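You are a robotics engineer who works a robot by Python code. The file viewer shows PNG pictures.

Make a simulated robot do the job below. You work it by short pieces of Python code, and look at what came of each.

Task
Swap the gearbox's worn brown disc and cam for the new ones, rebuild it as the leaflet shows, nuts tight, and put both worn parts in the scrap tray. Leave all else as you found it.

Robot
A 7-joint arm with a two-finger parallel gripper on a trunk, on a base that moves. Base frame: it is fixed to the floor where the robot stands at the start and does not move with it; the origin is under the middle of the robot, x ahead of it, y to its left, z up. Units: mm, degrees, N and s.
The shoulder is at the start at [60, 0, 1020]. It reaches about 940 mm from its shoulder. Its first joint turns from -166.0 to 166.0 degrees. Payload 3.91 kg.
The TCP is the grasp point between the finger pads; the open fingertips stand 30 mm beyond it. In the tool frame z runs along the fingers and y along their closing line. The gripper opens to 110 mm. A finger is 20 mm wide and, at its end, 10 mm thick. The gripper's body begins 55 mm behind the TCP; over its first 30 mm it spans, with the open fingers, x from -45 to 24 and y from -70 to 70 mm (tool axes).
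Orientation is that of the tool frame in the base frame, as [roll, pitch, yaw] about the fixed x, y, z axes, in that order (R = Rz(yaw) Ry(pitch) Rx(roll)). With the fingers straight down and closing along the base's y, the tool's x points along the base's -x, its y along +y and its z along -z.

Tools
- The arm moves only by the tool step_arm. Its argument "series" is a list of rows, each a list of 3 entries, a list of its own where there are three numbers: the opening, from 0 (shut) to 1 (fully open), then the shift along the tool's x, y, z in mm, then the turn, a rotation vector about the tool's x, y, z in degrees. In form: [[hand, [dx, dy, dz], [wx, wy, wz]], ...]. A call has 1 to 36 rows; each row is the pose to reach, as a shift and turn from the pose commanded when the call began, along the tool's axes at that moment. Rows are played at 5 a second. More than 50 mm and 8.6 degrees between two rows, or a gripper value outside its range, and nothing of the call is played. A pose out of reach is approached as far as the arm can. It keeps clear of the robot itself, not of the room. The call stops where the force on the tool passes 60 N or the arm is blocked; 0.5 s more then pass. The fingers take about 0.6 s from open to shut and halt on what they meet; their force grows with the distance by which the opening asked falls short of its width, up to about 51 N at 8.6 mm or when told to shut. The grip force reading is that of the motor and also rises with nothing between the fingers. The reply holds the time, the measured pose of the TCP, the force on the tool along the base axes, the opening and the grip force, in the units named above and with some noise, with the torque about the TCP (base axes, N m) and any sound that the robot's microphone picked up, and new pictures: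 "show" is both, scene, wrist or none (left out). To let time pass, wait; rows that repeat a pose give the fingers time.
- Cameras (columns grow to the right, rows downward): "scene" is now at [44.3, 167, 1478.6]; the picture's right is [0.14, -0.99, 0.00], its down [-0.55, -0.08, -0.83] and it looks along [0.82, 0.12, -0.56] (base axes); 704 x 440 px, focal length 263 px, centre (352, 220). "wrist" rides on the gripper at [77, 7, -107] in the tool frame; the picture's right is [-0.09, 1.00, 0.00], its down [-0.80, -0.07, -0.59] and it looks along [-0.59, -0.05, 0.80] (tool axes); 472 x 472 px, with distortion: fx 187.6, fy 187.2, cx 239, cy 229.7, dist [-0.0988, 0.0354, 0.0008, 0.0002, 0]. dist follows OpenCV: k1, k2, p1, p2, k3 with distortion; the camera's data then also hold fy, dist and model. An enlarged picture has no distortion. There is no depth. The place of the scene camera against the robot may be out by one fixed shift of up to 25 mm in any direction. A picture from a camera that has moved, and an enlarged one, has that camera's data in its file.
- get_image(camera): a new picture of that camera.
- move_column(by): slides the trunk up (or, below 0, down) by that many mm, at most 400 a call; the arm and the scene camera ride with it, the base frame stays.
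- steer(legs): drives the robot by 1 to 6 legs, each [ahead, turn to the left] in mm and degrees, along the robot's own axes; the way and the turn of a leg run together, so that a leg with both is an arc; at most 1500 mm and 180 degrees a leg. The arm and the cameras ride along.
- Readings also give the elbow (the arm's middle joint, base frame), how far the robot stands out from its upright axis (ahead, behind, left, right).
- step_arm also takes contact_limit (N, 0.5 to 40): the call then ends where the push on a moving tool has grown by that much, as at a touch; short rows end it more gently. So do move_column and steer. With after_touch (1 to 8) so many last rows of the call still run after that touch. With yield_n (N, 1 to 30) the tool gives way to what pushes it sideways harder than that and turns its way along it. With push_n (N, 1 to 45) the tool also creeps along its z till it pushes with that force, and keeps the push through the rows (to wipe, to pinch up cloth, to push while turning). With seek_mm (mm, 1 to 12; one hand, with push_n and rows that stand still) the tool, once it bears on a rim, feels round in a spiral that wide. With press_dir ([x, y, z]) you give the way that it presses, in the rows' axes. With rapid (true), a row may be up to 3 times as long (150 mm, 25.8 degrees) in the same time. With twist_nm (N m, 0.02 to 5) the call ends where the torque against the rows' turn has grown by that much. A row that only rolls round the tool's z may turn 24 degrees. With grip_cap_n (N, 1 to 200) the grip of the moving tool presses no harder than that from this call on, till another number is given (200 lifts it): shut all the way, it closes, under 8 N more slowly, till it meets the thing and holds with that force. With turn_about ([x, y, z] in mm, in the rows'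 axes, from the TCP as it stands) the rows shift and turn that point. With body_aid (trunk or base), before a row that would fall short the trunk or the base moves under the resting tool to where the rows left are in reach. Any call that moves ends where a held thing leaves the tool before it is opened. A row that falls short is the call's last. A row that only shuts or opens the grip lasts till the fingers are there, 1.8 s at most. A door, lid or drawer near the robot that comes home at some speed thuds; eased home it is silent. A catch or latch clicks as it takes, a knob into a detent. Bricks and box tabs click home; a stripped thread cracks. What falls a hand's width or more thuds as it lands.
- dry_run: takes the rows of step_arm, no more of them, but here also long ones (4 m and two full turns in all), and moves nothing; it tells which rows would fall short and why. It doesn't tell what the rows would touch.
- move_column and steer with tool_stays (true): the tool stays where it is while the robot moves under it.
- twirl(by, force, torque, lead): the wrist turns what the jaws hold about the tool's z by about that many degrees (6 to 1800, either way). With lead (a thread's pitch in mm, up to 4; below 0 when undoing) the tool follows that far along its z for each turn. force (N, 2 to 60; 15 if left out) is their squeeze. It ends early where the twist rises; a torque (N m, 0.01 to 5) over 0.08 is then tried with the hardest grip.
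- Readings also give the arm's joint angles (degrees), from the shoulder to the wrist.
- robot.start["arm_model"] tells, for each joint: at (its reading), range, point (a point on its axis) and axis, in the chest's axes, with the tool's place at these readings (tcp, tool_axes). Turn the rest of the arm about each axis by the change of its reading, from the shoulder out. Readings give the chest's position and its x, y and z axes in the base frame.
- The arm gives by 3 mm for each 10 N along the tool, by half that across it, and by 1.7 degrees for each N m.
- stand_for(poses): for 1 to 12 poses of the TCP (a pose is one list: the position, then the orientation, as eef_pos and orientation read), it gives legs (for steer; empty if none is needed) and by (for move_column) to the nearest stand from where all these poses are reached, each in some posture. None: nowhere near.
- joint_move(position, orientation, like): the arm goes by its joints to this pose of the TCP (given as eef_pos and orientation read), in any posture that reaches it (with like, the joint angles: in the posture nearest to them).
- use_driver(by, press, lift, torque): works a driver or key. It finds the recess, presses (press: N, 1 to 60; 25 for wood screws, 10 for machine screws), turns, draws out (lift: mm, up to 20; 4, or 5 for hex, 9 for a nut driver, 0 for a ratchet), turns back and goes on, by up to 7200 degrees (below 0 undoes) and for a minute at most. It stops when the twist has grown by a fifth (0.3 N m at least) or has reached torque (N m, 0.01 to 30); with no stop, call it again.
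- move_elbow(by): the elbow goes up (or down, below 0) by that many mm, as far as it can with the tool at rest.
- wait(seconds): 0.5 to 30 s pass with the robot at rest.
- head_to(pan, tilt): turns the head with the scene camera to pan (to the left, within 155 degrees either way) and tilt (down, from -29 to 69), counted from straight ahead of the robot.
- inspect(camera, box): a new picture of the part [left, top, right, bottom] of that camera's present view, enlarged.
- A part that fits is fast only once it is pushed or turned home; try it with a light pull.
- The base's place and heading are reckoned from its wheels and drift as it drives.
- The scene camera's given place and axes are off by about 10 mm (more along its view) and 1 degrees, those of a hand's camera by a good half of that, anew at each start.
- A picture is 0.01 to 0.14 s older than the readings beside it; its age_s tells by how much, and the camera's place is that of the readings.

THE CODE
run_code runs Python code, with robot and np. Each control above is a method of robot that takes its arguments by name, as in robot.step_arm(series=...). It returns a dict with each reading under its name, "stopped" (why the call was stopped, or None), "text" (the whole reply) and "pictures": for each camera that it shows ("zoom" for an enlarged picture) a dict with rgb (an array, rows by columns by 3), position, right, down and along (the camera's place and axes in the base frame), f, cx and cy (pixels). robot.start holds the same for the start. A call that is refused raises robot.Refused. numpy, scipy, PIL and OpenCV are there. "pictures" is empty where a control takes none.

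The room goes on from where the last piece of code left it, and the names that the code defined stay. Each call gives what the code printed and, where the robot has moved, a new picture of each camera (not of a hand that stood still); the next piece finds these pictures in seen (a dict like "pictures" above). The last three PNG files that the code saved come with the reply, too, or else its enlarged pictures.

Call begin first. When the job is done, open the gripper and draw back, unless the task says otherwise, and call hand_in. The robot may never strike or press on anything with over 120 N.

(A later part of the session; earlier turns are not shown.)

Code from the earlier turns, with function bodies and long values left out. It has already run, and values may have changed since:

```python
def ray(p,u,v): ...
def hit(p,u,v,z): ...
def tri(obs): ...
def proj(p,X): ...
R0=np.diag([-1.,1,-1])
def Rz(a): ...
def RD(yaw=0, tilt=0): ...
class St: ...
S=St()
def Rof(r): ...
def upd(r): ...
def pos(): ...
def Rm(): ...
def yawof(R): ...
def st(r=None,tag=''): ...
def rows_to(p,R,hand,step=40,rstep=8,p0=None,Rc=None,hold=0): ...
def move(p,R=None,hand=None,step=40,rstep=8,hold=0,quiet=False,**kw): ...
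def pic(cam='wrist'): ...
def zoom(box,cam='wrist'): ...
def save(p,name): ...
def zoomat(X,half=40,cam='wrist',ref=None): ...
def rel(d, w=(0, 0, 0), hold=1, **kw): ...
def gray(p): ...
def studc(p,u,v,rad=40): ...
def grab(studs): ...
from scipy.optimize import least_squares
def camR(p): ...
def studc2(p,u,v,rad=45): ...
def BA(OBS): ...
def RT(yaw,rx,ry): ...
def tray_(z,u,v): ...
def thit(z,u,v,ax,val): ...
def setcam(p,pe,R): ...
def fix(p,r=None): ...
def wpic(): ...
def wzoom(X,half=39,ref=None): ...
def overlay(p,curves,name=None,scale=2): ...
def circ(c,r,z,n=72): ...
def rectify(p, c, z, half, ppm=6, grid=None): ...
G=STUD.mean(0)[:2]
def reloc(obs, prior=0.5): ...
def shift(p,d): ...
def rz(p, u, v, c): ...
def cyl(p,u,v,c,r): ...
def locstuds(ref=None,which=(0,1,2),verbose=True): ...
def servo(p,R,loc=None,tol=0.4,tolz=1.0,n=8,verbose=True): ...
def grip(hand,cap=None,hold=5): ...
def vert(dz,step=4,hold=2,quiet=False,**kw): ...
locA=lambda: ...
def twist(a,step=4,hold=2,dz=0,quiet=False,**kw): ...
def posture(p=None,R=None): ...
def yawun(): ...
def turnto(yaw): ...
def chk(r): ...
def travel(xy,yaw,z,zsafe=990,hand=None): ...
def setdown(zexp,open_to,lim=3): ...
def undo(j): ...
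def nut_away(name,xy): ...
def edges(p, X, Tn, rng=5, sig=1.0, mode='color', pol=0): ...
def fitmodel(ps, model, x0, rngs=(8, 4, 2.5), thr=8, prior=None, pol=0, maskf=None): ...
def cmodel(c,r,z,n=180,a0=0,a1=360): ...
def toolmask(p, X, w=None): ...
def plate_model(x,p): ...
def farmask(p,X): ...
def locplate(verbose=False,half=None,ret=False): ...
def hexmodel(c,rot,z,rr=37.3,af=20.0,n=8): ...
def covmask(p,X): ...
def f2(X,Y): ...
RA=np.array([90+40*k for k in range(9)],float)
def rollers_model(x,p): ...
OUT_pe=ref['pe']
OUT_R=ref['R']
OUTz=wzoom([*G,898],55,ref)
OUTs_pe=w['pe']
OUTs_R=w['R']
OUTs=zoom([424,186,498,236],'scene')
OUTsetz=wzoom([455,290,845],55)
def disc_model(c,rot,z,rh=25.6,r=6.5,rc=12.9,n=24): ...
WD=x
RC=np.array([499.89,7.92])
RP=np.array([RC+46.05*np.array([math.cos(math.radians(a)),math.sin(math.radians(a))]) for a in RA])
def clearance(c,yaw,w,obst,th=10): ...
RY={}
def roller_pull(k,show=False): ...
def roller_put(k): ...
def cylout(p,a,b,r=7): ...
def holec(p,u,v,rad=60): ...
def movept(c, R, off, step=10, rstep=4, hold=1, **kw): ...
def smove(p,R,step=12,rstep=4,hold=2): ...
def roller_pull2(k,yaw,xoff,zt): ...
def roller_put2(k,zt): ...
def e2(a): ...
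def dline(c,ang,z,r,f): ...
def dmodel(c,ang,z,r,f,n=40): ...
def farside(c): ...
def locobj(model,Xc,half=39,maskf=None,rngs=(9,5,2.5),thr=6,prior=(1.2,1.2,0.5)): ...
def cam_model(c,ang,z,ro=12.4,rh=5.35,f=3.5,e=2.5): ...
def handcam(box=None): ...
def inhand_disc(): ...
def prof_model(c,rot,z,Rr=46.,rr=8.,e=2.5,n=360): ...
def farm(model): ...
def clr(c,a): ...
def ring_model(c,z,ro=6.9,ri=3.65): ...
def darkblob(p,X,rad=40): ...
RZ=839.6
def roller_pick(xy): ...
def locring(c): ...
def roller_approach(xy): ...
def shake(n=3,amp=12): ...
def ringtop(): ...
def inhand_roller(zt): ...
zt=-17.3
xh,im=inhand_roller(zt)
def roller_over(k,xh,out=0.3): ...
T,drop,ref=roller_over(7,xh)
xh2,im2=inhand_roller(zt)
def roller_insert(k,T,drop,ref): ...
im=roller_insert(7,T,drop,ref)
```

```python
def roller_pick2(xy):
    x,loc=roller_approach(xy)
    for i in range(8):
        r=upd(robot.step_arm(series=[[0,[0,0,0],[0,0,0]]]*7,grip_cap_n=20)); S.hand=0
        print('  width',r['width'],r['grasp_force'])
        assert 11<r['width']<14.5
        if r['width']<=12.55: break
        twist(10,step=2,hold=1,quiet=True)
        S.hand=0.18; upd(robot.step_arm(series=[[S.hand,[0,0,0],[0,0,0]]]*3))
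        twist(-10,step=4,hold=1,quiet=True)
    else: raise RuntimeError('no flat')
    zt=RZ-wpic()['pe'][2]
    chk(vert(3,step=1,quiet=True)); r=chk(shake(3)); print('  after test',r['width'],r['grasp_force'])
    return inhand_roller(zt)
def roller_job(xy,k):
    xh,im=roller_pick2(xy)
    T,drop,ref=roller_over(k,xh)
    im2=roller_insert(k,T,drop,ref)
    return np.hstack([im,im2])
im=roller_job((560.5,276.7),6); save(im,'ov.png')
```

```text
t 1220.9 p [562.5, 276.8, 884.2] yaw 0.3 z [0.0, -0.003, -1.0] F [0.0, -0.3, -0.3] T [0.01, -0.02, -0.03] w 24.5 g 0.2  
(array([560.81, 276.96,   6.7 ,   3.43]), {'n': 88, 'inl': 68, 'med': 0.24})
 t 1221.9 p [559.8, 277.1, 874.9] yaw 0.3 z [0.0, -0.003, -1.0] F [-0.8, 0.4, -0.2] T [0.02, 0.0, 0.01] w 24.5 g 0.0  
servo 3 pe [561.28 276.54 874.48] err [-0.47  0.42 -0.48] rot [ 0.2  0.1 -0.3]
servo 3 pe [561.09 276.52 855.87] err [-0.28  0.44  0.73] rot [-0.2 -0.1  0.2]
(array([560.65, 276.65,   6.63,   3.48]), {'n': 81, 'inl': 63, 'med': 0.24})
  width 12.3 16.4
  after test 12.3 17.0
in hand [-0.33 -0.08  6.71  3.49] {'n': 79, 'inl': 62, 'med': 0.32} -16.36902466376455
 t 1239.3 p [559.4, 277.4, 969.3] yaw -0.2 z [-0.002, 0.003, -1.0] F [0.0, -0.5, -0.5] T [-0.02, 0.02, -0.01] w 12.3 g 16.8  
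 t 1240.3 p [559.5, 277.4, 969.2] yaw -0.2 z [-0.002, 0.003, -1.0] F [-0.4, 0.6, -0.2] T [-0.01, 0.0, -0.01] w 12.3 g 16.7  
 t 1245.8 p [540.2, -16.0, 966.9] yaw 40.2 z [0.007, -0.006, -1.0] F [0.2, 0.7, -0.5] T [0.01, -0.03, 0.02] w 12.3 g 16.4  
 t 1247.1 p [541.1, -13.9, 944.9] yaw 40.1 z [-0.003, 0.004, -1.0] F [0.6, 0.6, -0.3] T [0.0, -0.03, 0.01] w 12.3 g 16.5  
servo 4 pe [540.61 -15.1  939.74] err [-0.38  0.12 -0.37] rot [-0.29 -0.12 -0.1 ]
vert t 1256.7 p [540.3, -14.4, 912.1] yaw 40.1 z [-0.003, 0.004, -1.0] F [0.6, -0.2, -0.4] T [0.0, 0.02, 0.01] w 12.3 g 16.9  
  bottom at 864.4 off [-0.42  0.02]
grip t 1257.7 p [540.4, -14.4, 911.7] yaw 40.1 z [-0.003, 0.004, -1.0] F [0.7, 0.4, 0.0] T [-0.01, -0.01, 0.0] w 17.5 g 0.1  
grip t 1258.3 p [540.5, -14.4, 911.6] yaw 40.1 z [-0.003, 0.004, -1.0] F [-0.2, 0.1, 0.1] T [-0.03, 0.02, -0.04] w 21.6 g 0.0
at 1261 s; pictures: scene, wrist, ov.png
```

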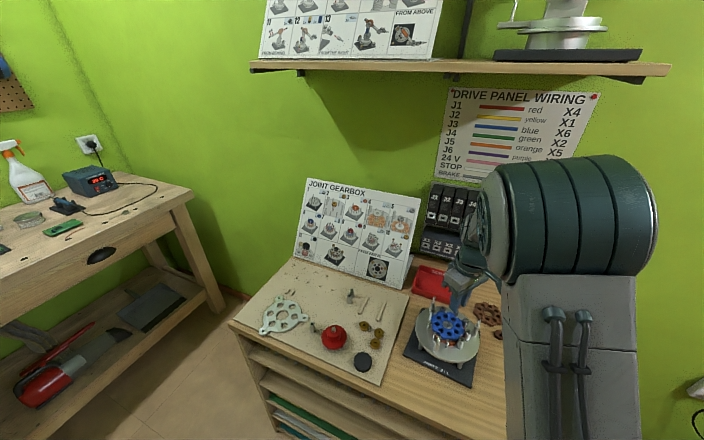

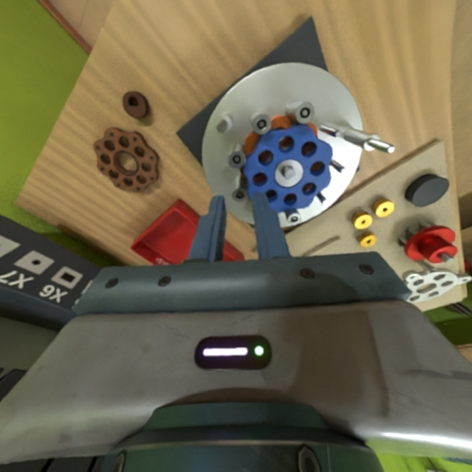

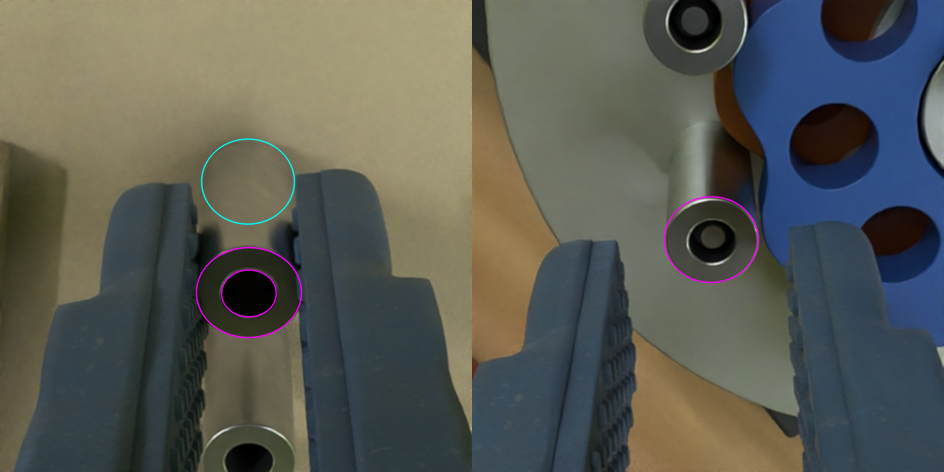

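```python
im=roller_job((590.7,274.3),2); save(im,'ov.png')
```

```text
t 1264.7 p [591.9, 274.2, 886.5] yaw 0.1 z [-0.002, -0.0, -1.0] F [-0.5, -0.3, -0.2] T [0.01, 0.0, 0.02] w 24.8 g 0.2  
(array([591.15, 275.71,   6.65,   3.45]), {'n': 87, 'inl': 82, 'med': 0.29})
 t 1265.9 p [590.0, 275.8, 876.7] yaw 0.1 z [-0.002, -0.0, -1.0] F [0.1, 0.2, 0.3] T [0.01, 0.01, 0.01] w 24.8 g 0.0  
servo 2 pe [590.7  275.61 875.08] err [ 0.45  0.1  -1.08] rot [-0.  -0.1  0.3]
servo 4 pe [590.81 276.32 857.24] err [ 0.34 -0.61 -0.64] rot [ 0.1 -0.1 -0.2]
(array([590.64, 274.69,   6.67,   3.48]), {'n': 81, 'inl': 64, 'med': 0.22})
  width 12.9 15.6
  width 13.1 15.7
  width 12.3 18.2
  after test 12.3 18.2
in hand [-0.72 -0.02  6.64  3.48] {'n': 75, 'inl': 59, 'med': 0.33} -17.001661254282567
 t 1296.1 p [589.1, 274.9, 965.7] yaw -0.1 z [-0.003, 0.003, -1.0] F [0.1, -0.1, -0.5] T [-0.03, -0.02, 0.0] w 12.3 g 17.9  
 t 1297.1 p [589.0, 274.8, 965.6] yaw -0.1 z [-0.003, 0.003, -1.0] F [-0.7, -0.6, -0.4] T [-0.02, 0.01, 0.0] w 12.3 g 18.1  
 t 1302.6 p [455.2, 16.0, 967.9] yaw -30.1 z [0.003, -0.002, -1.0] F [-0.2, 1.3, 0.1] T [-0.01, -0.01, 0.0] w 12.3 g 18.5  
 t 1304.0 p [455.5, 15.9, 943.5] yaw -30.1 z [0.003, -0.002, -1.0] F [-0.3, 1.0, -0.1] T [0.0, -0.02, 0.0] w 12.3 g 17.8  
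servo 1 pe [454.7   15.78 940.3 ] err [ 0.17 -0.15 -0.3 ] rot [0.19 0.12 0.1 ]
vert t 1311.8 p [455.4, 16.9, 912.3] yaw -29.8 z [0.0, 0.0, -1.0] F [0.4, -0.8, -1.1] T [-0.01, 0.04, -0.03] w 12.3 g 17.9  
  bottom at 863.0 off [0.14 0.81]
grip t 1313.2 p [455.5, 16.9, 912.2] yaw -29.8 z [0.0, 0.0, -1.0] F [0.3, -0.5, -0.1] T [0.03, 0.01, 0.01] w 17.2 g 0.1  
grip t 1313.8 p [455.5, 17.0, 912.1] yaw -29.8 z [0.0, 0.0, -1.0] F [0.6, -0.2, 0.3] T [0.01, 0.02, 0.02] w 21.1 g 0.0
at 1316 s; pictures: scene, wrist, ov.png
```

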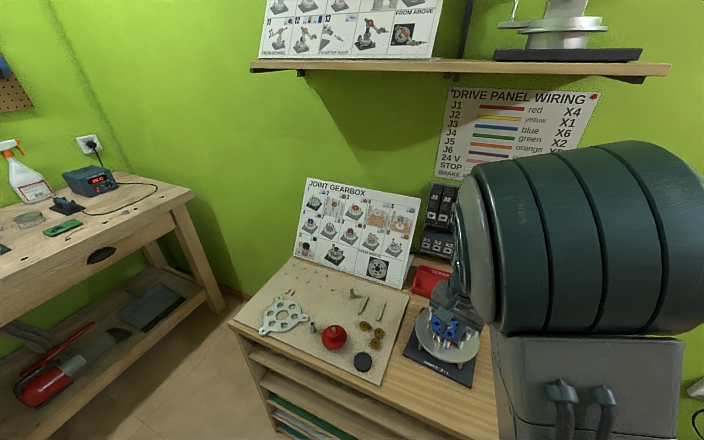

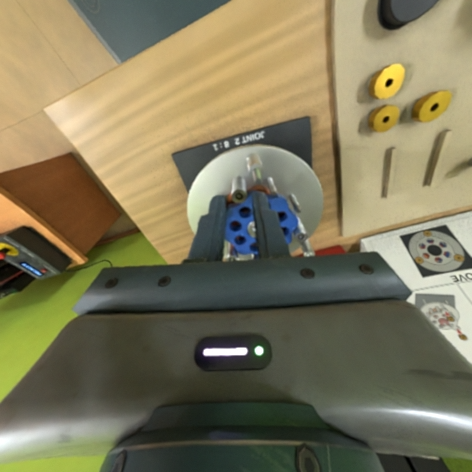

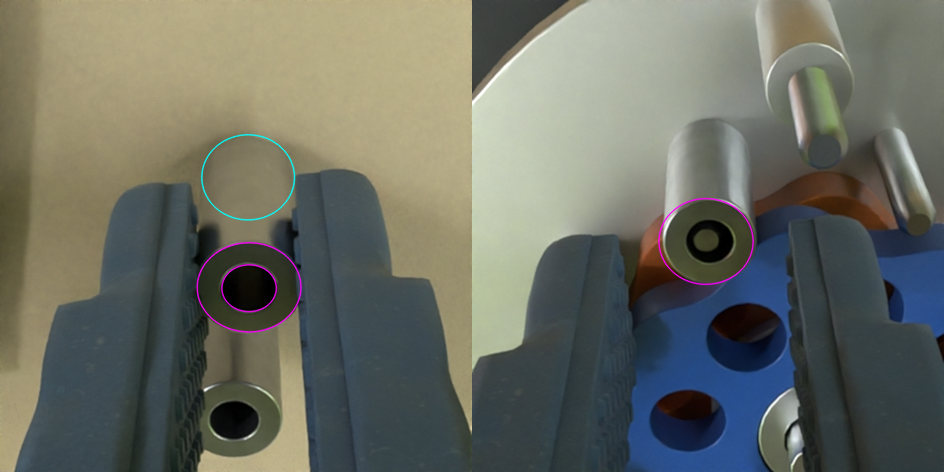

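```python
im=roller_job((613.6,270.9),1); save(im,'ov.png')
```

```text
t 1320.5 p [613.1, 270.3, 884.8] yaw -0.2 z [0.002, 0.007, -1.0] F [0.1, -0.2, 0.7] T [0.03, 0.0, 0.0] w 24.3 g 0.0  
(array([614.18, 270.43,   6.7 ,   3.44]), {'n': 88, 'inl': 74, 'med': 0.25})
 t 1321.4 p [614.1, 273.1, 876.9] yaw -0.1 z [-0.007, -0.003, -1.0] F [-0.5, -0.7, 0.3] T [0.01, 0.02, -0.01] w 24.3 g 0.1  
servo 3 pe [614.23 270.32 873.57] err [-0.05  0.11  0.43] rot [ 0.3 -0.   0.2]
servo 4 pe [614.21 270.83 856.41] err [-0.03 -0.4   0.19] rot [-0.1 -0.2  0. ]
(array([613.22, 271.1 ,   6.7 ,   3.51]), {'n': 83, 'inl': 62, 'med': 0.22})
  width 12.3 18.2
  after test 12.3 17.4
in hand [ 0.16 -0.11  6.78  3.53] {'n': 83, 'inl': 59, 'med': 0.29} -16.964045801597194
 t 1339.8 p [613.3, 270.7, 970.1] yaw -0.0 z [-0.003, 0.0, -1.0] F [-0.2, -0.1, -0.9] T [0.02, -0.01, 0.02] w 12.3 g 17.8  
 t 1340.8 p [613.4, 270.9, 969.7] yaw -0.0 z [-0.003, 0.0, -1.0] F [0.9, -0.1, -0.2] T [0.0, -0.01, 0.01] w 12.3 g 17.0  
 t 1345.9 p [469.6, 43.3, 967.8] yaw 19.9 z [0.001, -0.002, -1.0] F [-0.1, 0.8, 0.6] T [-0.02, -0.02, -0.03] w 12.3 g 17.3  
 t 1347.2 p [470.3, 44.1, 943.6] yaw 19.7 z [-0.002, 0.001, -1.0] F [0.1, -0.3, -0.7] T [-0.02, -0.01, 0.01] w 12.3 g 17.8  
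servo 1 pe [469.83  43.66 940.04] err [ 0.09 -0.19 -0.07] rot [ 0.03 -0.09 -0.3 ]
vert t 1354.9 p [469.1, 44.8, 912.5] yaw 20.2 z [0.001, -0.003, -1.0] F [3.1, -1.2, 0.7] T [-0.02, -0.08, 0.02] w 12.3 g 18.1  
  bottom at 863.6 off [-0.35  0.32]
grip t 1355.9 p [469.6, 44.0, 911.9] yaw 20.2 z [0.001, -0.003, -1.0] F [-0.5, -0.5, -0.2] T [-0.01, 0.03, 0.01] w 17.3 g 0.1  
grip t 1356.5 p [469.7, 44.1, 911.8] yaw 20.2 z [0.001, -0.003, -1.0] F [-0.7, 0.5, -0.2] T [0.0, -0.02, 0.04] w 21.3 g 0.0
at 1359 s; pictures: scene, wrist, ov.png
```

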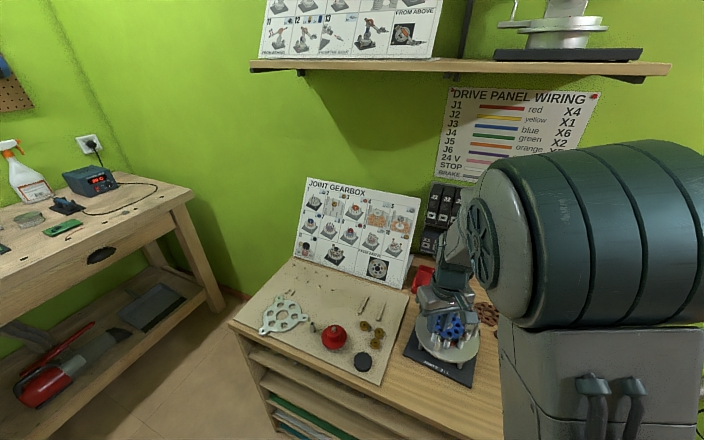

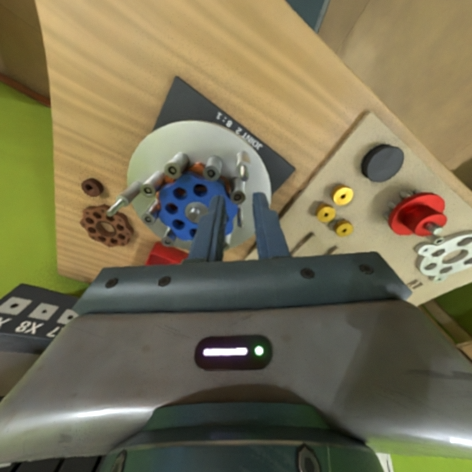

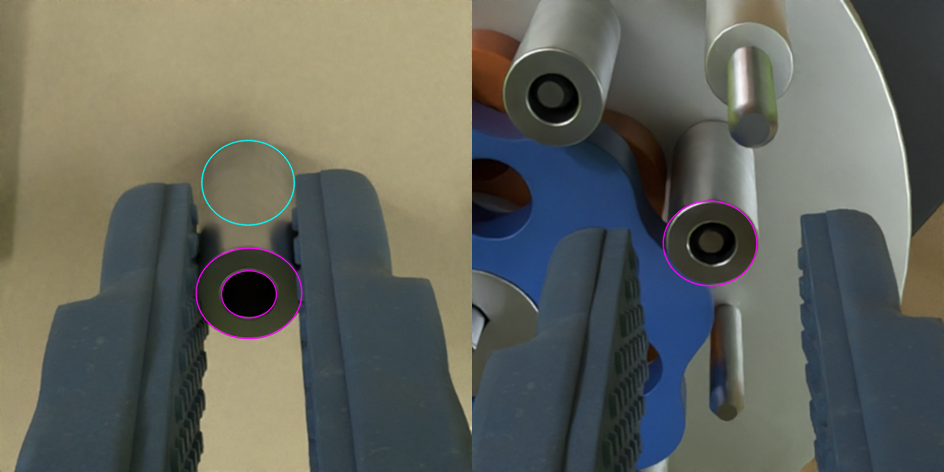

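```python
im=roller_job((480.2,359.2),0); save(im,'ov.png')
chk(move([*G,965],RD(0),hand=0.9,hold=3))
ref=locplate(True); V1=wzoom([*G,885],58,ref)
chk(move([560,8,965],RD(0),hold=3))
ref=locplate(True); V2=wzoom([*G,885],68,ref)
for k in range(9):
    x,info=fitmodel([V1,V2],lambda x,p:cmodel(x[:2],6.9,x[2],48),[*RP[k],888.6],rngs=(5,3,2),thr=4,maskf=farside(RP[k])); print(k,(x-np.r_[RP[k],0]).round(2),info)
x,info=fitmodel([V1,V2],lambda x,p:disc_model(x[:2],x[2],x[3],25.56,6.63,0),WD[:4],rngs=(5,2.5,1.5)); print('disc',x,info,WD[:4]); ND=x
save(rectify(V2,G,880.8,56,8,10),'top.png')
```

```text
t 1363.3 p [479.9, 360.2, 885.5] yaw 0.1 z [-0.0, 0.0, -1.0] F [-0.8, 0.4, 0.5] T [-0.02, -0.04, -0.01] w 24.5 g 0.1  
(array([479.26, 358.95,   6.68,   3.45]), {'n': 88, 'inl': 73, 'med': 0.27})
 t 1364.4 p [480.0, 358.4, 876.4] yaw 0.0 z [-0.0, 0.002, -1.0] F [0.1, 0.0, -0.2] T [0.01, 0.04, -0.02] w 24.5 g 0.0  
servo 1 pe [478.83 359.16 874.9 ] err [ 0.43 -0.21 -0.9 ] rot [-0.  -0.  -0.1]
servo 1 pe [479.69 359.27 855.58] err [-0.43 -0.32  1.02] rot [ 0.  -0.1 -0.1]
(array([478.92, 358.75,   6.7 ,   3.49]), {'n': 84, 'inl': 56, 'med': 0.23})
  width 12.3 16.9
  after test 12.3 16.8
in hand [-0.19 -0.1   6.72  3.52] {'n': 82, 'inl': 60, 'med': 0.34} -16.181409267667618
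 t 1379.2 p [479.7, 359.0, 968.6] yaw 0.0 z [-0.002, 0.0, -1.0] F [0.1, 1.0, -0.6] T [0.0, 0.0, -0.01] w 12.3 g 16.8  
 t 1380.2 p [479.7, 359.1, 968.4] yaw 0.0 z [-0.002, 0.0, -1.0] F [-0.5, -0.1, 0.1] T [0.01, 0.03, -0.01] w 12.3 g 17.0  
 t 1385.9 p [498.8, 55.0, 969.5] yaw 0.1 z [-0.002, -0.0, -1.0] F [0.1, -0.7, -0.5] T [0.0, 0.02, 0.0] w 12.3 g 16.5  
 t 1387.4 p [501.8, 52.9, 942.1] yaw 0.0 z [-0.002, 0.0, -1.0] F [-0.8, 0.0, 0.1] T [0.03, 0.02, -0.01] w 12.3 g 16.3  
servo 1 pe [500.1   54.56 939.12] err [-0.02 -0.19  0.06] rot [-0.  -0.1 -0. ]
vert t 1394.9 p [499.8, 54.6, 911.8] yaw 0.0 z [-0.002, 0.0, -1.0] F [0.1, -0.5, -0.2] T [-0.04, 0.02, 0.01] w 12.3 g 16.3  
  bottom at 863.5 off [0.35 0.06]
grip t 1395.9 p [499.9, 54.7, 911.8] yaw 0.1 z [-0.002, -0.0, -1.0] F [0.3, -0.5, 0.8] T [-0.03, 0.04, -0.01] w 17.5 g 0.0  
grip t 1396.5 p [499.9, 54.8, 911.7] yaw 0.0 z [-0.002, -0.002, -1.0] F [-0.4, -0.3, 0.8] T [0.01, 0.05, -0.01] w 21.4 g 0.0  
 t 1399.8 p [497.5, 7.1, 965.8] yaw 0.2 z [0.005, 0.002, -1.0] F [0.5, -0.1, 0.6] T [-0.04, -0.02, -0.02] w 99.5 g 0.1  
plate [-0.09 -0.42  0.16] {'n': 220, 'inl': 210, 'med': 0.15} pe [498.19   6.77 965.31]
 t 1400.9 p [560.3, 7.9, 961.5] yaw -0.4 z [-0.002, -0.01, -1.0] F [-0.2, -0.9, -0.1] T [0.0, 0.02, -0.04] w 99.5 g 0.1  
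plate [-0.09  0.77  1.08] {'n': 211, 'inl': 192, 'med': 0.17} pe [561.08   8.74 963.11]
0 [  0.35   0.4  888.46] {'n': 54, 'inl': 46, 'med': 0.29}
1 [ -0.36   0.09 888.97] {'n': 52, 'inl': 34, 'med': 0.4}
2 [  1.07   0.41 883.76] {'n': 31, 'inl': 22, 'med': 0.32}
3 [ -0.11   0.12 889.1 ] {'n': 47, 'inl': 30, 'med': 0.37}
4 [  0.05   0.09 888.49] {'n': 47, 'inl': 36, 'med': 0.28}
5 [  0.04   0.09 888.57] {'n': 50, 'inl': 50, 'med': 0.16}
6 [  0.35   0.11 888.54] {'n': 53, 'inl': 45, 'med': 0.17}
7 [  0.19   0.39 888.62] {'n': 52, 'inl': 43, 'med': 0.25}
8 [  0.75   0.3  888.18] {'n': 55, 'inl': 47, 'med': 0.2}
disc [500.87   9.61   1.82 880.85] {'n': 384, 'inl': 371, 'med': 0.19} [500.73  10.37   2.57 880.77]
at 1401 s; pictures: scene, wrist, ov.png, top.png
```

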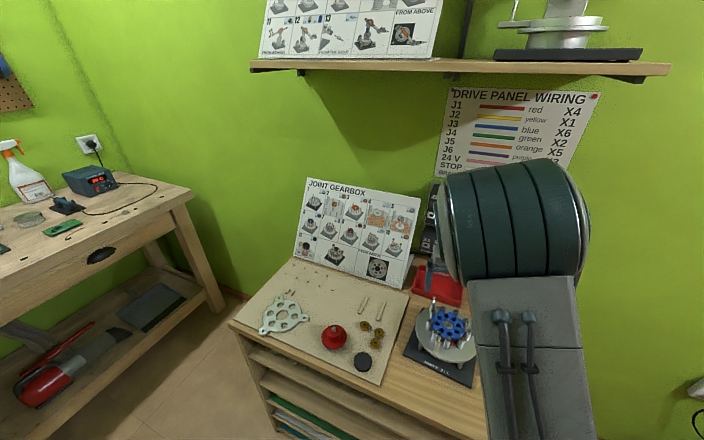

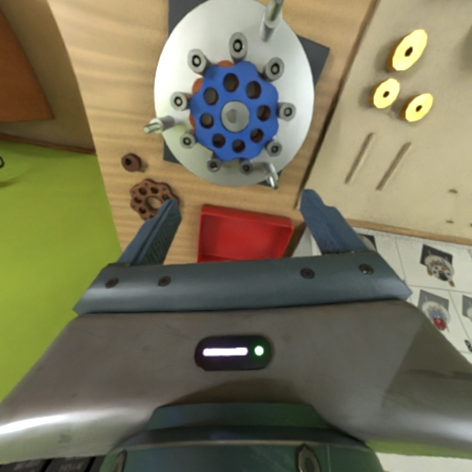

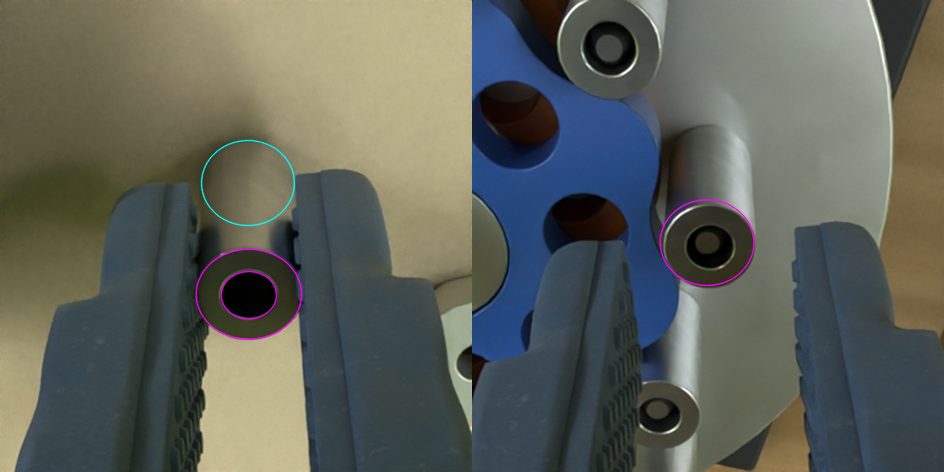

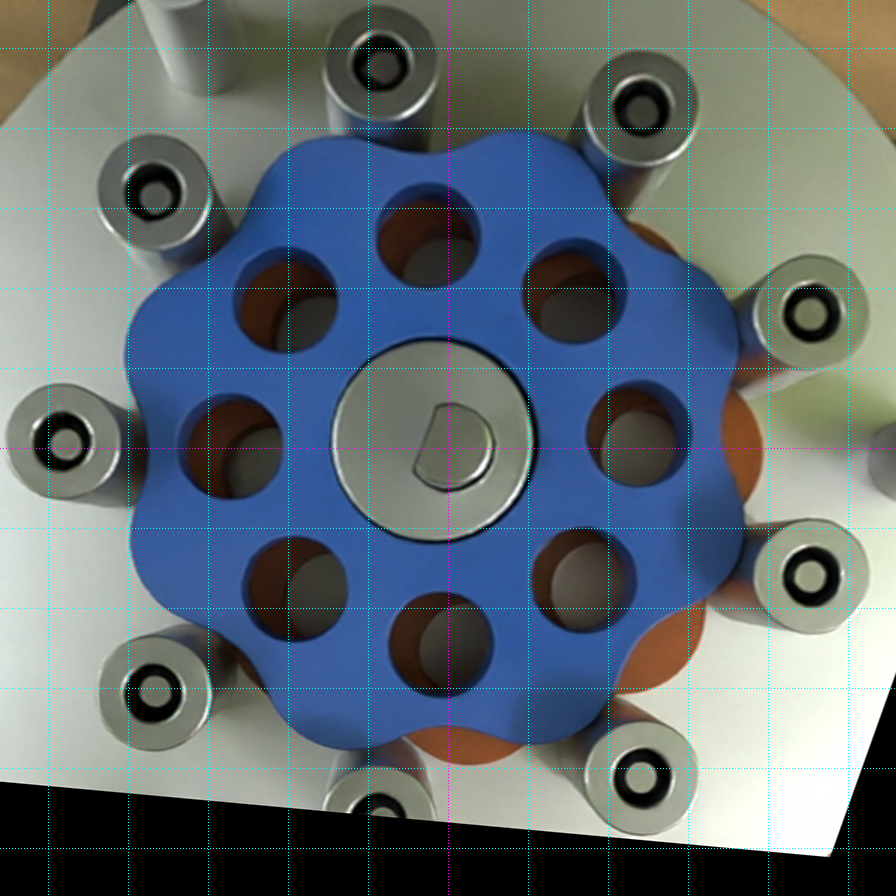

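```python
def out_model(c,zf,rf=33.,rh=18.,dh=22.6):
    X,N=cmodel(c,rf,zf,120); X2,N2=cmodel(c,rh,zf+dh,72); return np.vstack([X,X2]),np.vstack([N,N2])
def fit_out(p,x0,w):
    mk=lambda p,X:toolmask(p,X,w)
    return fitmodel([p],lambda x,p:out_model(x[:2],x[2],*OD),x0,rngs=(8,4,2),thr=4,maskf=mk)
xo_,info=fitmodel([OUTz],lambda x,p:out_model(x[:2],888.3,x[2],x[3],x[4]),[*RC,33,18,22.6],rngs=(6,3,2),thr=4,maskf=lambda p,X:toolmask(p,X,34.6)); print(xo_,info); OD=xo_[2:]
hO=setcam(OUTz,np.zeros(3),R0); HO0,info=fit_out(hO,[0,0,-37.3],34.6); print('orig in hand',HO0,info,OUT_pe,yawof(OUT_R))
xs_,info=fit_out(OUTsetz,[455,292.5,836],49); print('on mat',xs_,info,OUTsetz['pe'])
travel(xs_[:2],0.2,905,zsafe=960,hand=0.46)
w=wpic(); z=wzoom([*xs_[:2],845],55,w); xm,info=fit_out(z,xs_,50); print(xm,info)
overlay(z,[circ(xm[:2],OD[0],xm[2]),circ(xm[:2],OD[1],xm[2]+OD[2])],'ov.png')
```

```text
[500.14   7.9   33.38  17.53  21.9 ] {'n': 93, 'inl': 78, 'med': 0.23}
orig in hand [  0.24  -0.22 -37.33] {'n': 90, 'inl': 79, 'med': 0.2} [499.88   8.19 925.65] 0.40000000000000757
on mat [455.5  292.52 835.4 ] {'n': 100, 'inl': 73, 'med': 0.26} [455.34 292.62 872.91]
 t 1405.1 p [455.6, 291.0, 904.8] yaw 0.0 z [-0.0, 0.002, -1.0] F [0.2, -0.2, -0.5] T [0.0, 0.0, -0.01] w 51.4 g 0.1  
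[456.54 292.12 832.41] {'n': 169, 'inl': 98, 'med': 0.46}
at 1405 s; pictures: scene, wrist, ov.png
```

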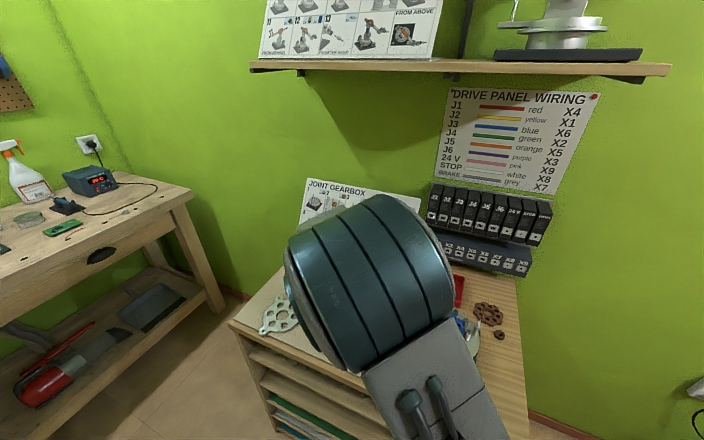

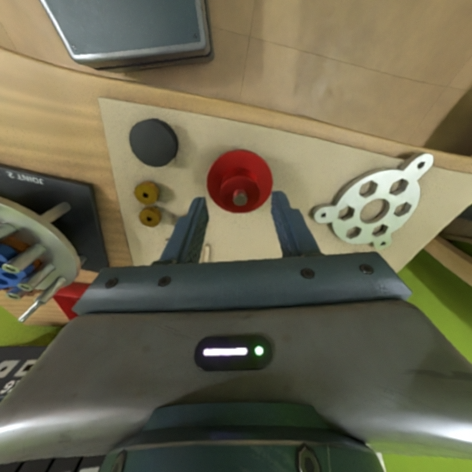

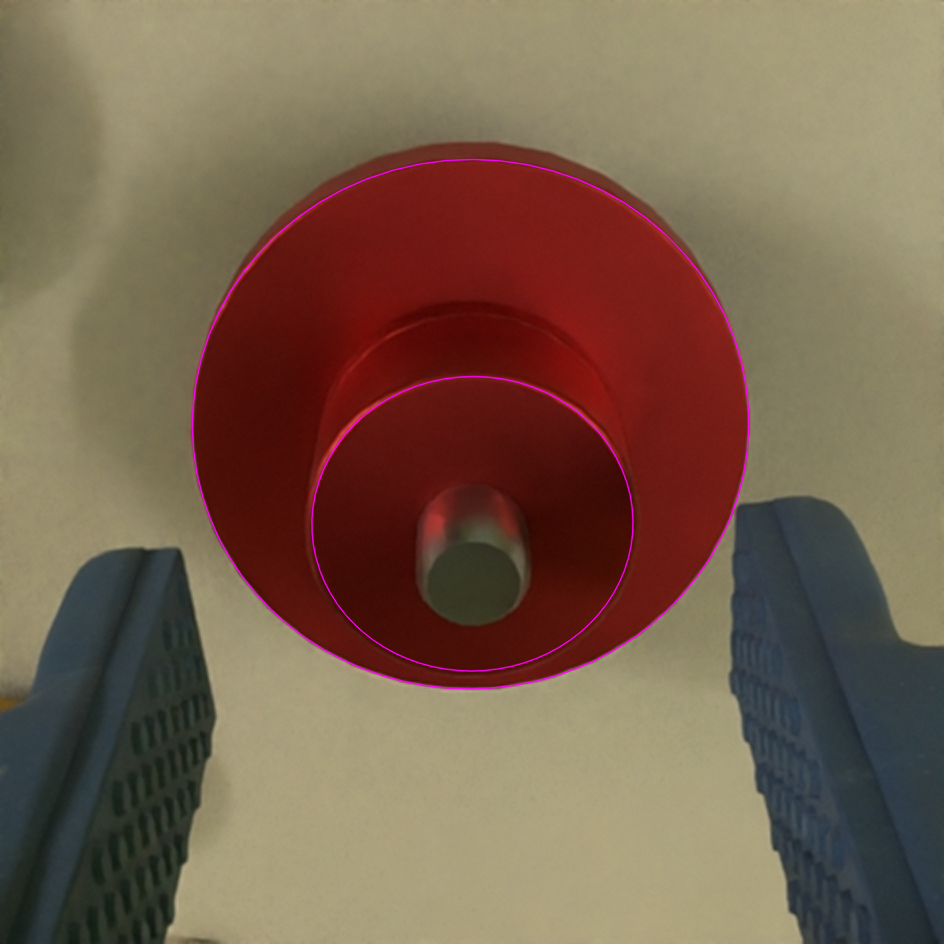

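```python
c0=np.array([455.4,292.5])
def locO():
    w=wpic(); z=wzoom([*c0,845],55,w)
    x,info=fitmodel([z],lambda x,p:out_model(x[:2],835.4,*OD),xs_[:2],rngs=(10,5,2.5),thr=4,maskf=toolmask); S.pinfo=(x,info)
    return shift(w,np.r_[xs_[:2]-x,0])
smove([*c0,890],RD(0.2),step=5); chk(move([*c0,890],RD(0.2),hold=2))
chk(vert(873-pos()[2],step=2,contact_limit=3))
ref=servo([455.3,292.6,873],RD(0.2),locO,tol=0.5,tolz=0.8); print(S.pinfo)
r=grip(0,30,7)
chk(vert(10,step=1.5,contact_limit=8))
p=pos(); smove([p[0],p[1],1000],Rm(),step=8)
smove([470,60,1060],RD(0),step=14)
smove([470,60,1270],RD(0),step=14)
w=wpic(); OUTs2=zoom([424,186,498,236],'scene'); OUTs2_pe=w['pe']; print(w['pe'],OUTs_pe,yawof(w['R']),yawof(OUTs_R))
save(np.vstack([OUTs['rgb'],OUTs2['rgb']]),'cmp.png')
u,v=proj(setcam(w,np.zeros(3),R0),[0,0,-27.6])[0]
hO2=handcam([u-55,v-55,u+55,v+55]); HO,info=fit_out(hO2,[0,0,-37.3],34.6); print('in hand',HO,info,HO0)
save(np.hstack([overlay(q,[circ(x[:2],OD[0],x[2]),circ(x[:2],OD[1],x[2]+OD[2])]) for q,x in ((hO,HO0),(hO2,HO))]),'ov.png')
```

```text
t 1406.2 p [454.1, 292.1, 890.1] yaw 0.0 z [-0.0, 0.002, -1.0] F [-0.2, -0.8, -1.6] T [0.01, 0.01, 0.01] w 51.4 g 0.1  
 t 1406.9 p [455.1, 291.4, 891.1] yaw 0.7 z [0.002, -0.003, -1.0] F [-0.2, -0.2, -0.8] T [-0.02, 0.03, 0.02] w 51.4 g 0.1  
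vert t 1409.5 p [455.4, 292.0, 873.3] yaw 0.7 z [0.002, -0.003, -1.0] F [0.1, 0.0, -0.7] T [0.05, 0.01, 0.0] w 51.4 g 0.1  
servo 7 pe [455.97 292.83 874.19] err [-0.67 -0.23 -1.19] rot [-0.1 -0.   0. ]
(array([456.53, 292.13]), {'n': 121, 'inl': 69, 'med': 0.5})
grip t 1416.6 p [456.1, 292.8, 874.7] yaw 0.2 z [-0.0, 0.0, -1.0] F [-0.1, -0.6, 0.2] T [-0.01, 0.0, 0.02] w 34.7 g 29.0  
vert t 1418.7 p [454.9, 291.6, 883.4] yaw 0.2 z [-0.0, 0.002, -1.0] F [-0.6, -0.6, -2.3] T [0.01, -0.02, -0.03] w 34.7 g 28.8  
 t 1422.2 p [457.2, 292.7, 1000.8] yaw 0.2 z [-0.0, 0.0, -1.0] F [-0.8, 0.1, -2.4] T [-0.03, 0.03, 0.0] w 34.7 g 28.8  
 t 1426.3 p [468.0, 58.4, 1059.5] yaw 0.2 z [-0.0, 0.002, -1.0] F [-0.4, 0.3, -1.8] T [0.02, -0.01, -0.02] w 34.6 g 27.8  
 t 1430.0 p [472.0, 62.5, 1271.4] yaw 0.2 z [-0.0, 0.0, -1.0] F [-0.6, -0.4, -1.5] T [-0.03, -0.02, 0.02] w 34.6 g 28.1  
[ 472.55   61.79 1270.7 ] [ 470.69   58.77 1269.64] 0.1999999999999946 -0.19999999999999457
in hand [ -0.55   0.42 -39.61] {'n': 57, 'inl': 32, 'med': 0.63} [  0.24  -0.22 -37.33]
at 1430 s; pictures: scene, wrist, cmp.png, ov.png
```

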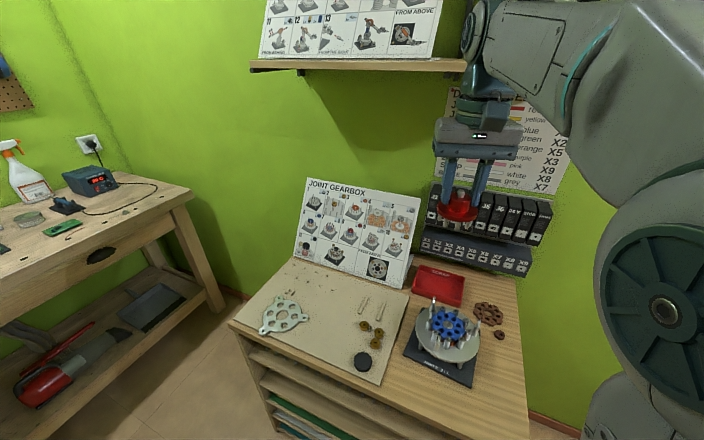

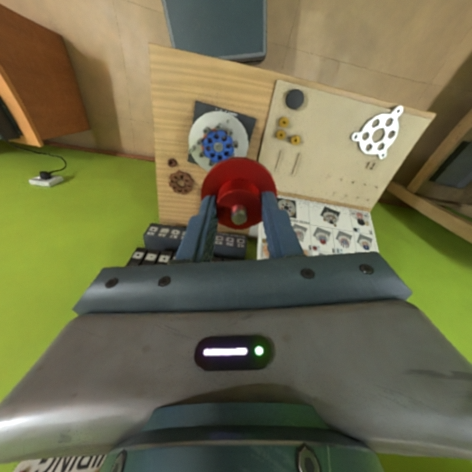

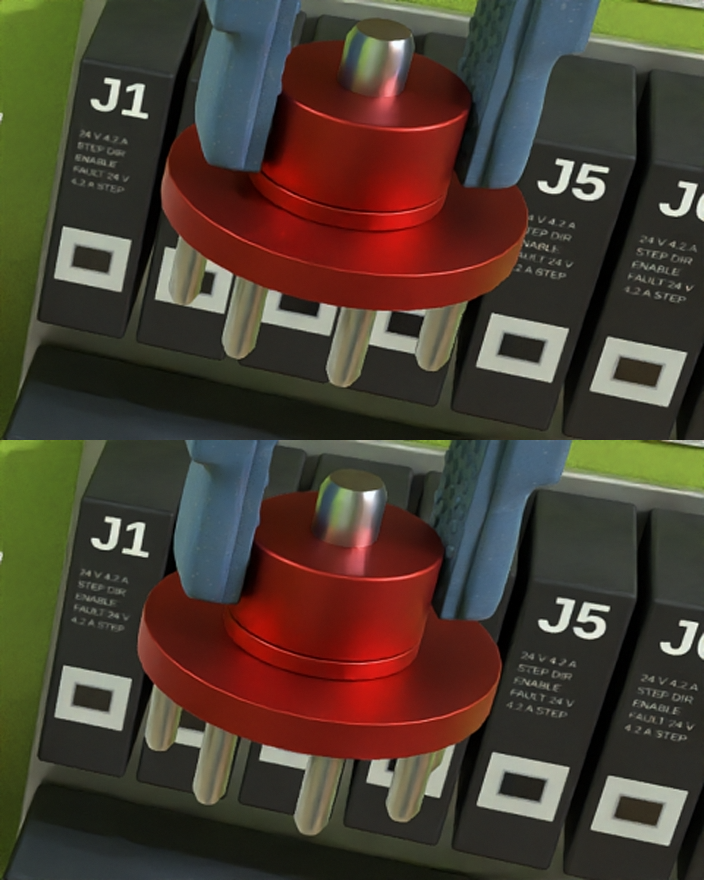

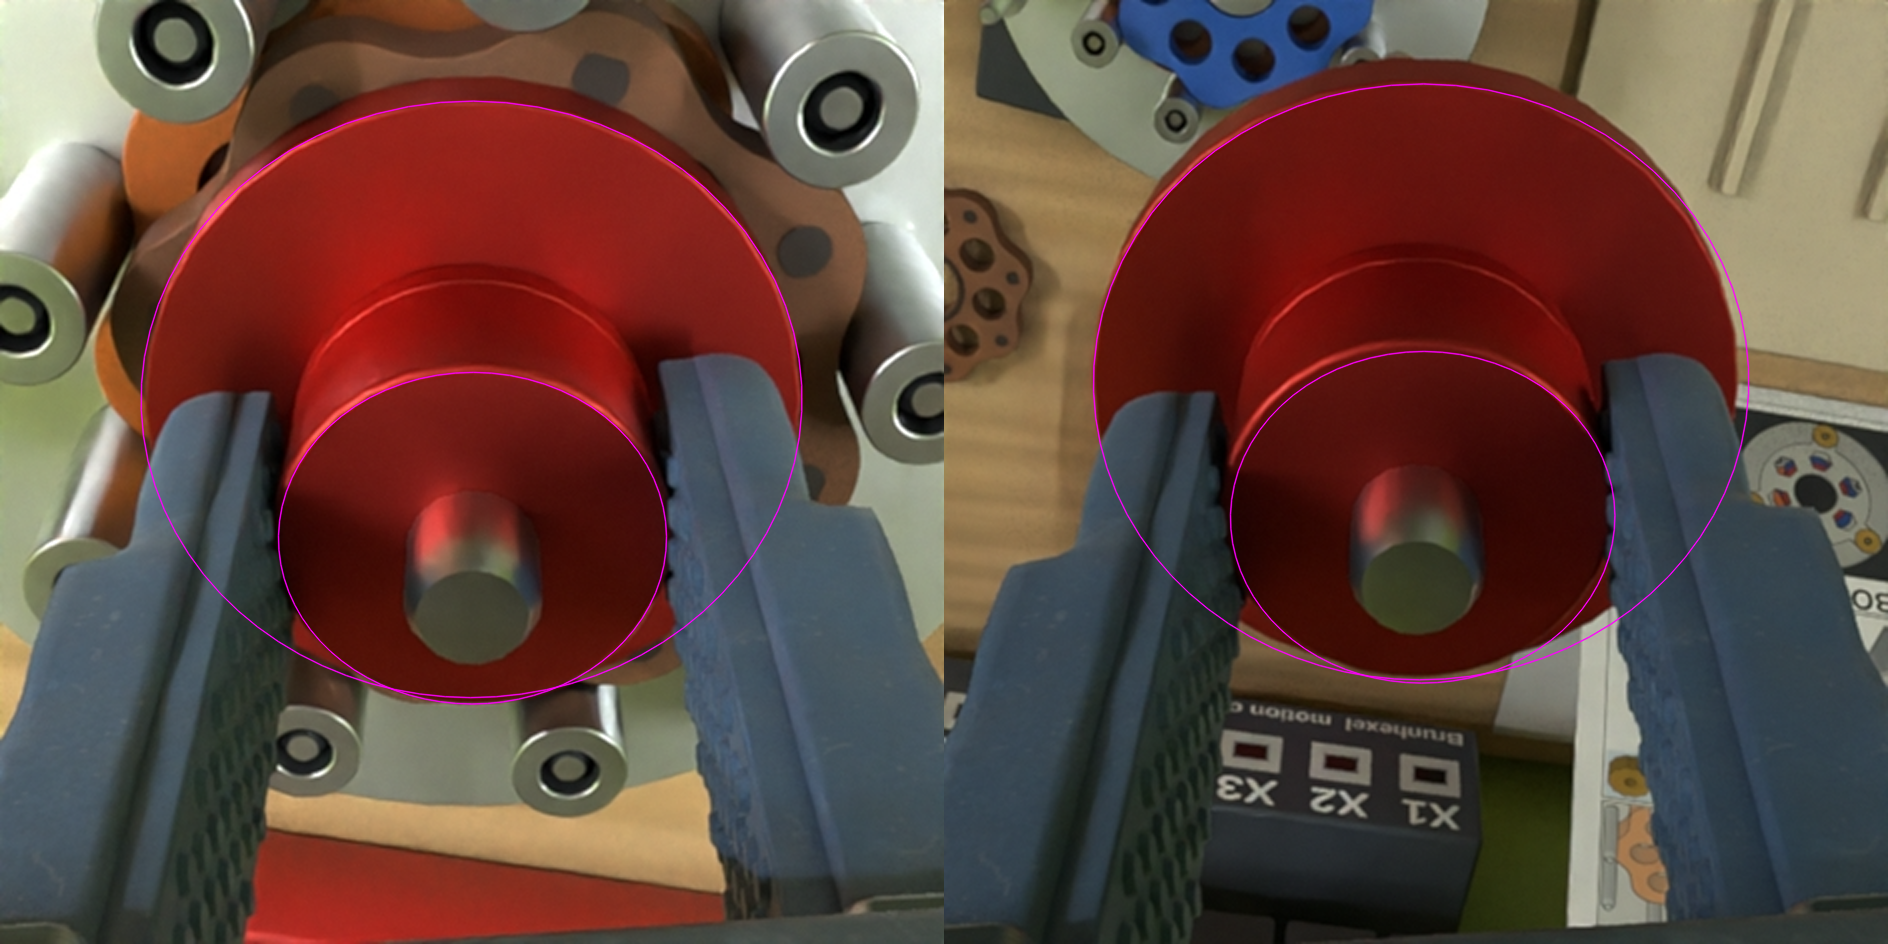

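```python
def fit_pins(p,tips,stub,fl):
    # tips: pixel centres of the pin tips, left to right; flange outline fitted first
    C=hit(p,*stub,1270+(-4.4))-[0,0,33]
    def fm(x,p):
        X,N=cmodel(x[:2],33,x[2],120); X2,N2=cmodel(x[:2],33,x[2]-7.7,50,110,220); return np.vstack([X,X2]),np.vstack([N,N2])
    def r0(x):
        X=cmodel(x[:2],33,x[2],360)[0]; uv=proj(p,X); X2=cmodel(x[:2],33,x[2]-7.7,360)[0]
        return np.r_[min(uv[:,0].min(),proj(p,X2)[:,0].min())-fl[0],uv[:,0].max()-fl[1],proj(p,x+[0,0,33])[0]-stub]
    C=least_squares(r0,C).x
    C,info=fitmodel([p],fm,C,rngs=(5,3,2),thr=4,maskf=lambda p,X:X[:,0]<C[0]+2)
    def r1(y):
        P_=np.array([np.r_[C[:2]+y[2]*e2(y[0]+a),C[2]+y[1]] for a in (90,135,180,225)])
        return (proj(p,P_)-np.array(tips)).ravel()
    s=least_squares(r1,[2.5,-28,25.5]); 
    cur=[circ(C[:2],33,C[2])]+[circ(C[:2]+s.x[2]*e2(s.x[0]+a),2,C[2]+s.x[1]) for a in (90,135,180,225)]+[circ(C[:2]+s.x[2]*e2(s.x[0]+a),3.5,C[2]+s.x[1]+6) for a in (90,135,180,225)]
    print(C,info,s.x,s.fun.round(1)); return overlay(p,cur)
i1=fit_pins(OUTs,[(182,300),(236,354),(342,382),(430,367)],(382,32),(161,528))
i2=fit_pins(OUTs2,[(159,307),(207,361),(311,391),(399,378)],(355,40),(138,502))
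save(np.vstack([i1[300:850,200:1150],i2[300:850,200:1150]]),'ov.png')
```

```text
[ 450.41   38.56 1247.99] {'n': 110, 'inl': 54, 'med': 0.73} [  2.89 -29.29  25.65] [-3.1  0.9  0.2  0.6 -0.4  0.  -1.9 -2.8]
[ 450.6    42.95 1245.16] {'n': 111, 'inl': 63, 'med': 0.59} [  0.57 -29.66  25.32] [-3.1  1.1  0.8  0.6 -1.2 -0.3 -1.3 -2.6]
at 1430 s; pictures: ov.png
```

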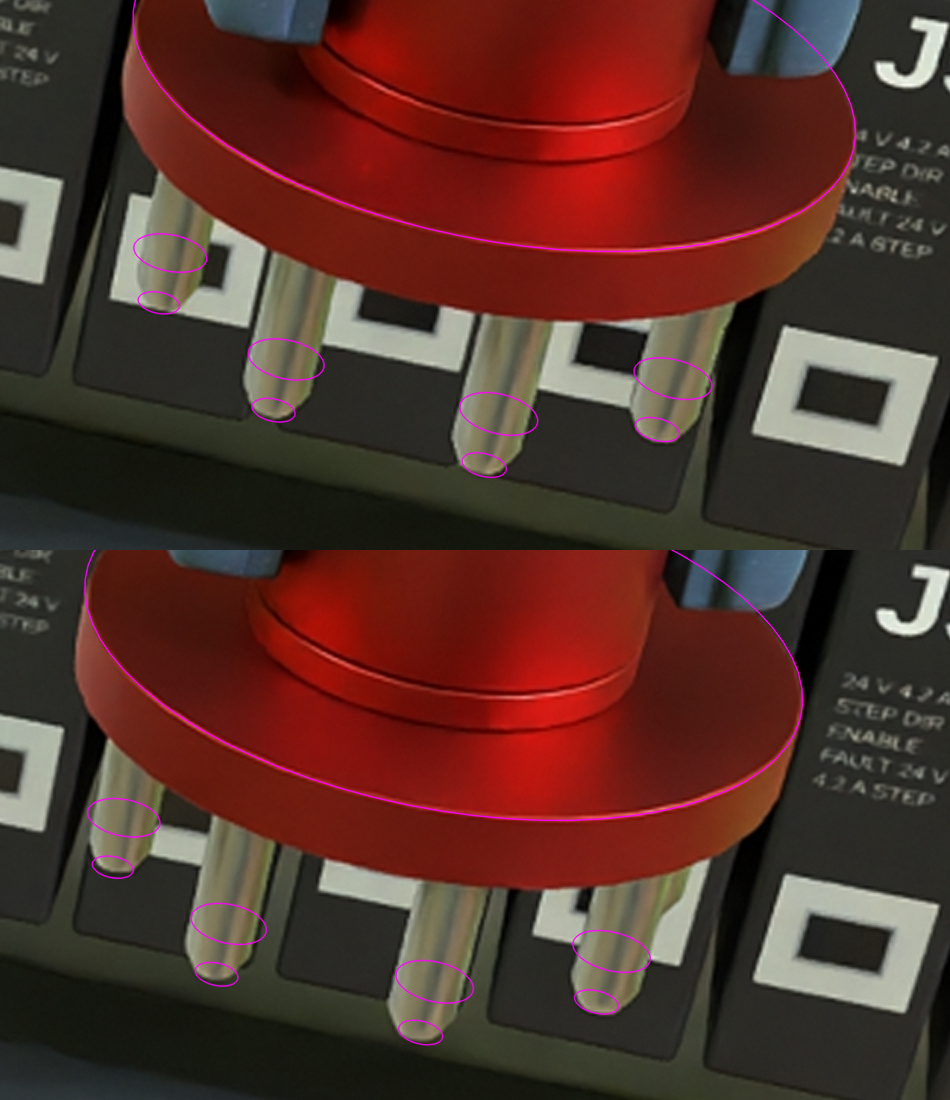

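```python
OY=2.3; T=np.array([499.95,7.85])-Rz(OY)[:2,:2]@np.array([-0.4,-0.1])
smove([*T,1060],RD(OY),step=14)
smove([*T,990],RD(OY),step=8)
ref=servo([*T,975],RD(OY),locplate,tol=0.6,n=4)
smove([*T,958],RD(OY),step=4)
ref=servo([*T,954],RD(OY),locplate,tol=0.35,n=10); print(S.pinfo)
r=vert(-12,step=0.6,contact_limit=4)
ref=locplate(True); print(ref['pe'][:2]-T)
if not r['stopped']:
    ref=servo([*T,ref['pe'][2]-0.5],RD(OY),locplate,tol=0.35,n=5)
    r=vert(-16,step=0.6,contact_limit=5)
    ref=locplate(True); print(ref['pe'][:2]-T)
zs=zoomat([*G,890],22,'scene')
```

```text
t 1433.7 p [498.8, 7.6, 1060.1] yaw 1.6 z [-0.003, -0.007, -1.0] F [0.3, -0.2, -1.3] T [0.02, 0.01, 0.02] w 34.6 g 28.0  
 t 1436.0 p [499.9, 6.3, 989.9] yaw 2.6 z [-0.004, 0.003, -1.0] F [1.0, -0.1, -1.6] T [-0.01, -0.03, 0.01] w 34.6 g 28.2  
servo 3 pe [500.37   8.05 974.38] err [-0.02 -0.08  0.62] rot [ 0.11 -0.3  -0.1 ]
 t 1439.9 p [499.1, 7.1, 958.0] yaw 2.4 z [0.007, -0.001, -1.0] F [0.3, 0.2, -2.2] T [0.01, -0.03, 0.01] w 34.6 g 27.8  
servo 9 pe [500.14   7.71 954.97] err [ 0.2   0.25 -0.97] rot [0.1 0.1 0.1]
{'n': 171, 'inl': 161, 'med': 0.14}
vert t 1451.8 p [500.8, 8.1, 943.3] yaw 2.2 z [0.002, -0.002, -1.0] F [0.0, 0.0, -2.1] T [0.0, 0.03, 0.04] w 34.6 g 28.1  
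plate [-0.43 -0.02 -0.02] {'n': 187, 'inl': 175, 'med': 0.14} pe [500.51   8.54 942.8 ]
[0.17 0.57]
servo 3 pe [500.46   7.8  942.44] err [-0.12  0.16 -0.14] rot [0.2  0.01 0.2 ]
vert t 1460.0 p [500.1, 7.2, 930.5] yaw 2.3 z [0.0, -0.003, -1.0] F [-0.4, -0.7, 0.9] T [0.04, 0.01, -0.01] w 34.6 g 28.1 STOP:stopped in row 28: the force on the tool changed by as much as was asked; the commanded pose now lies on the row's line, as far along as the tool got 
plate [-0.75  0.51 -0.91] {'n': 182, 'inl': 171, 'med': 0.15} pe [500.12   8.09 929.2 ]
[-0.23  0.12]
at 1460 s; pictures: scene, wrist, 1915_zoom.png, 1918_zoom.png, 1920_zoom.png
```

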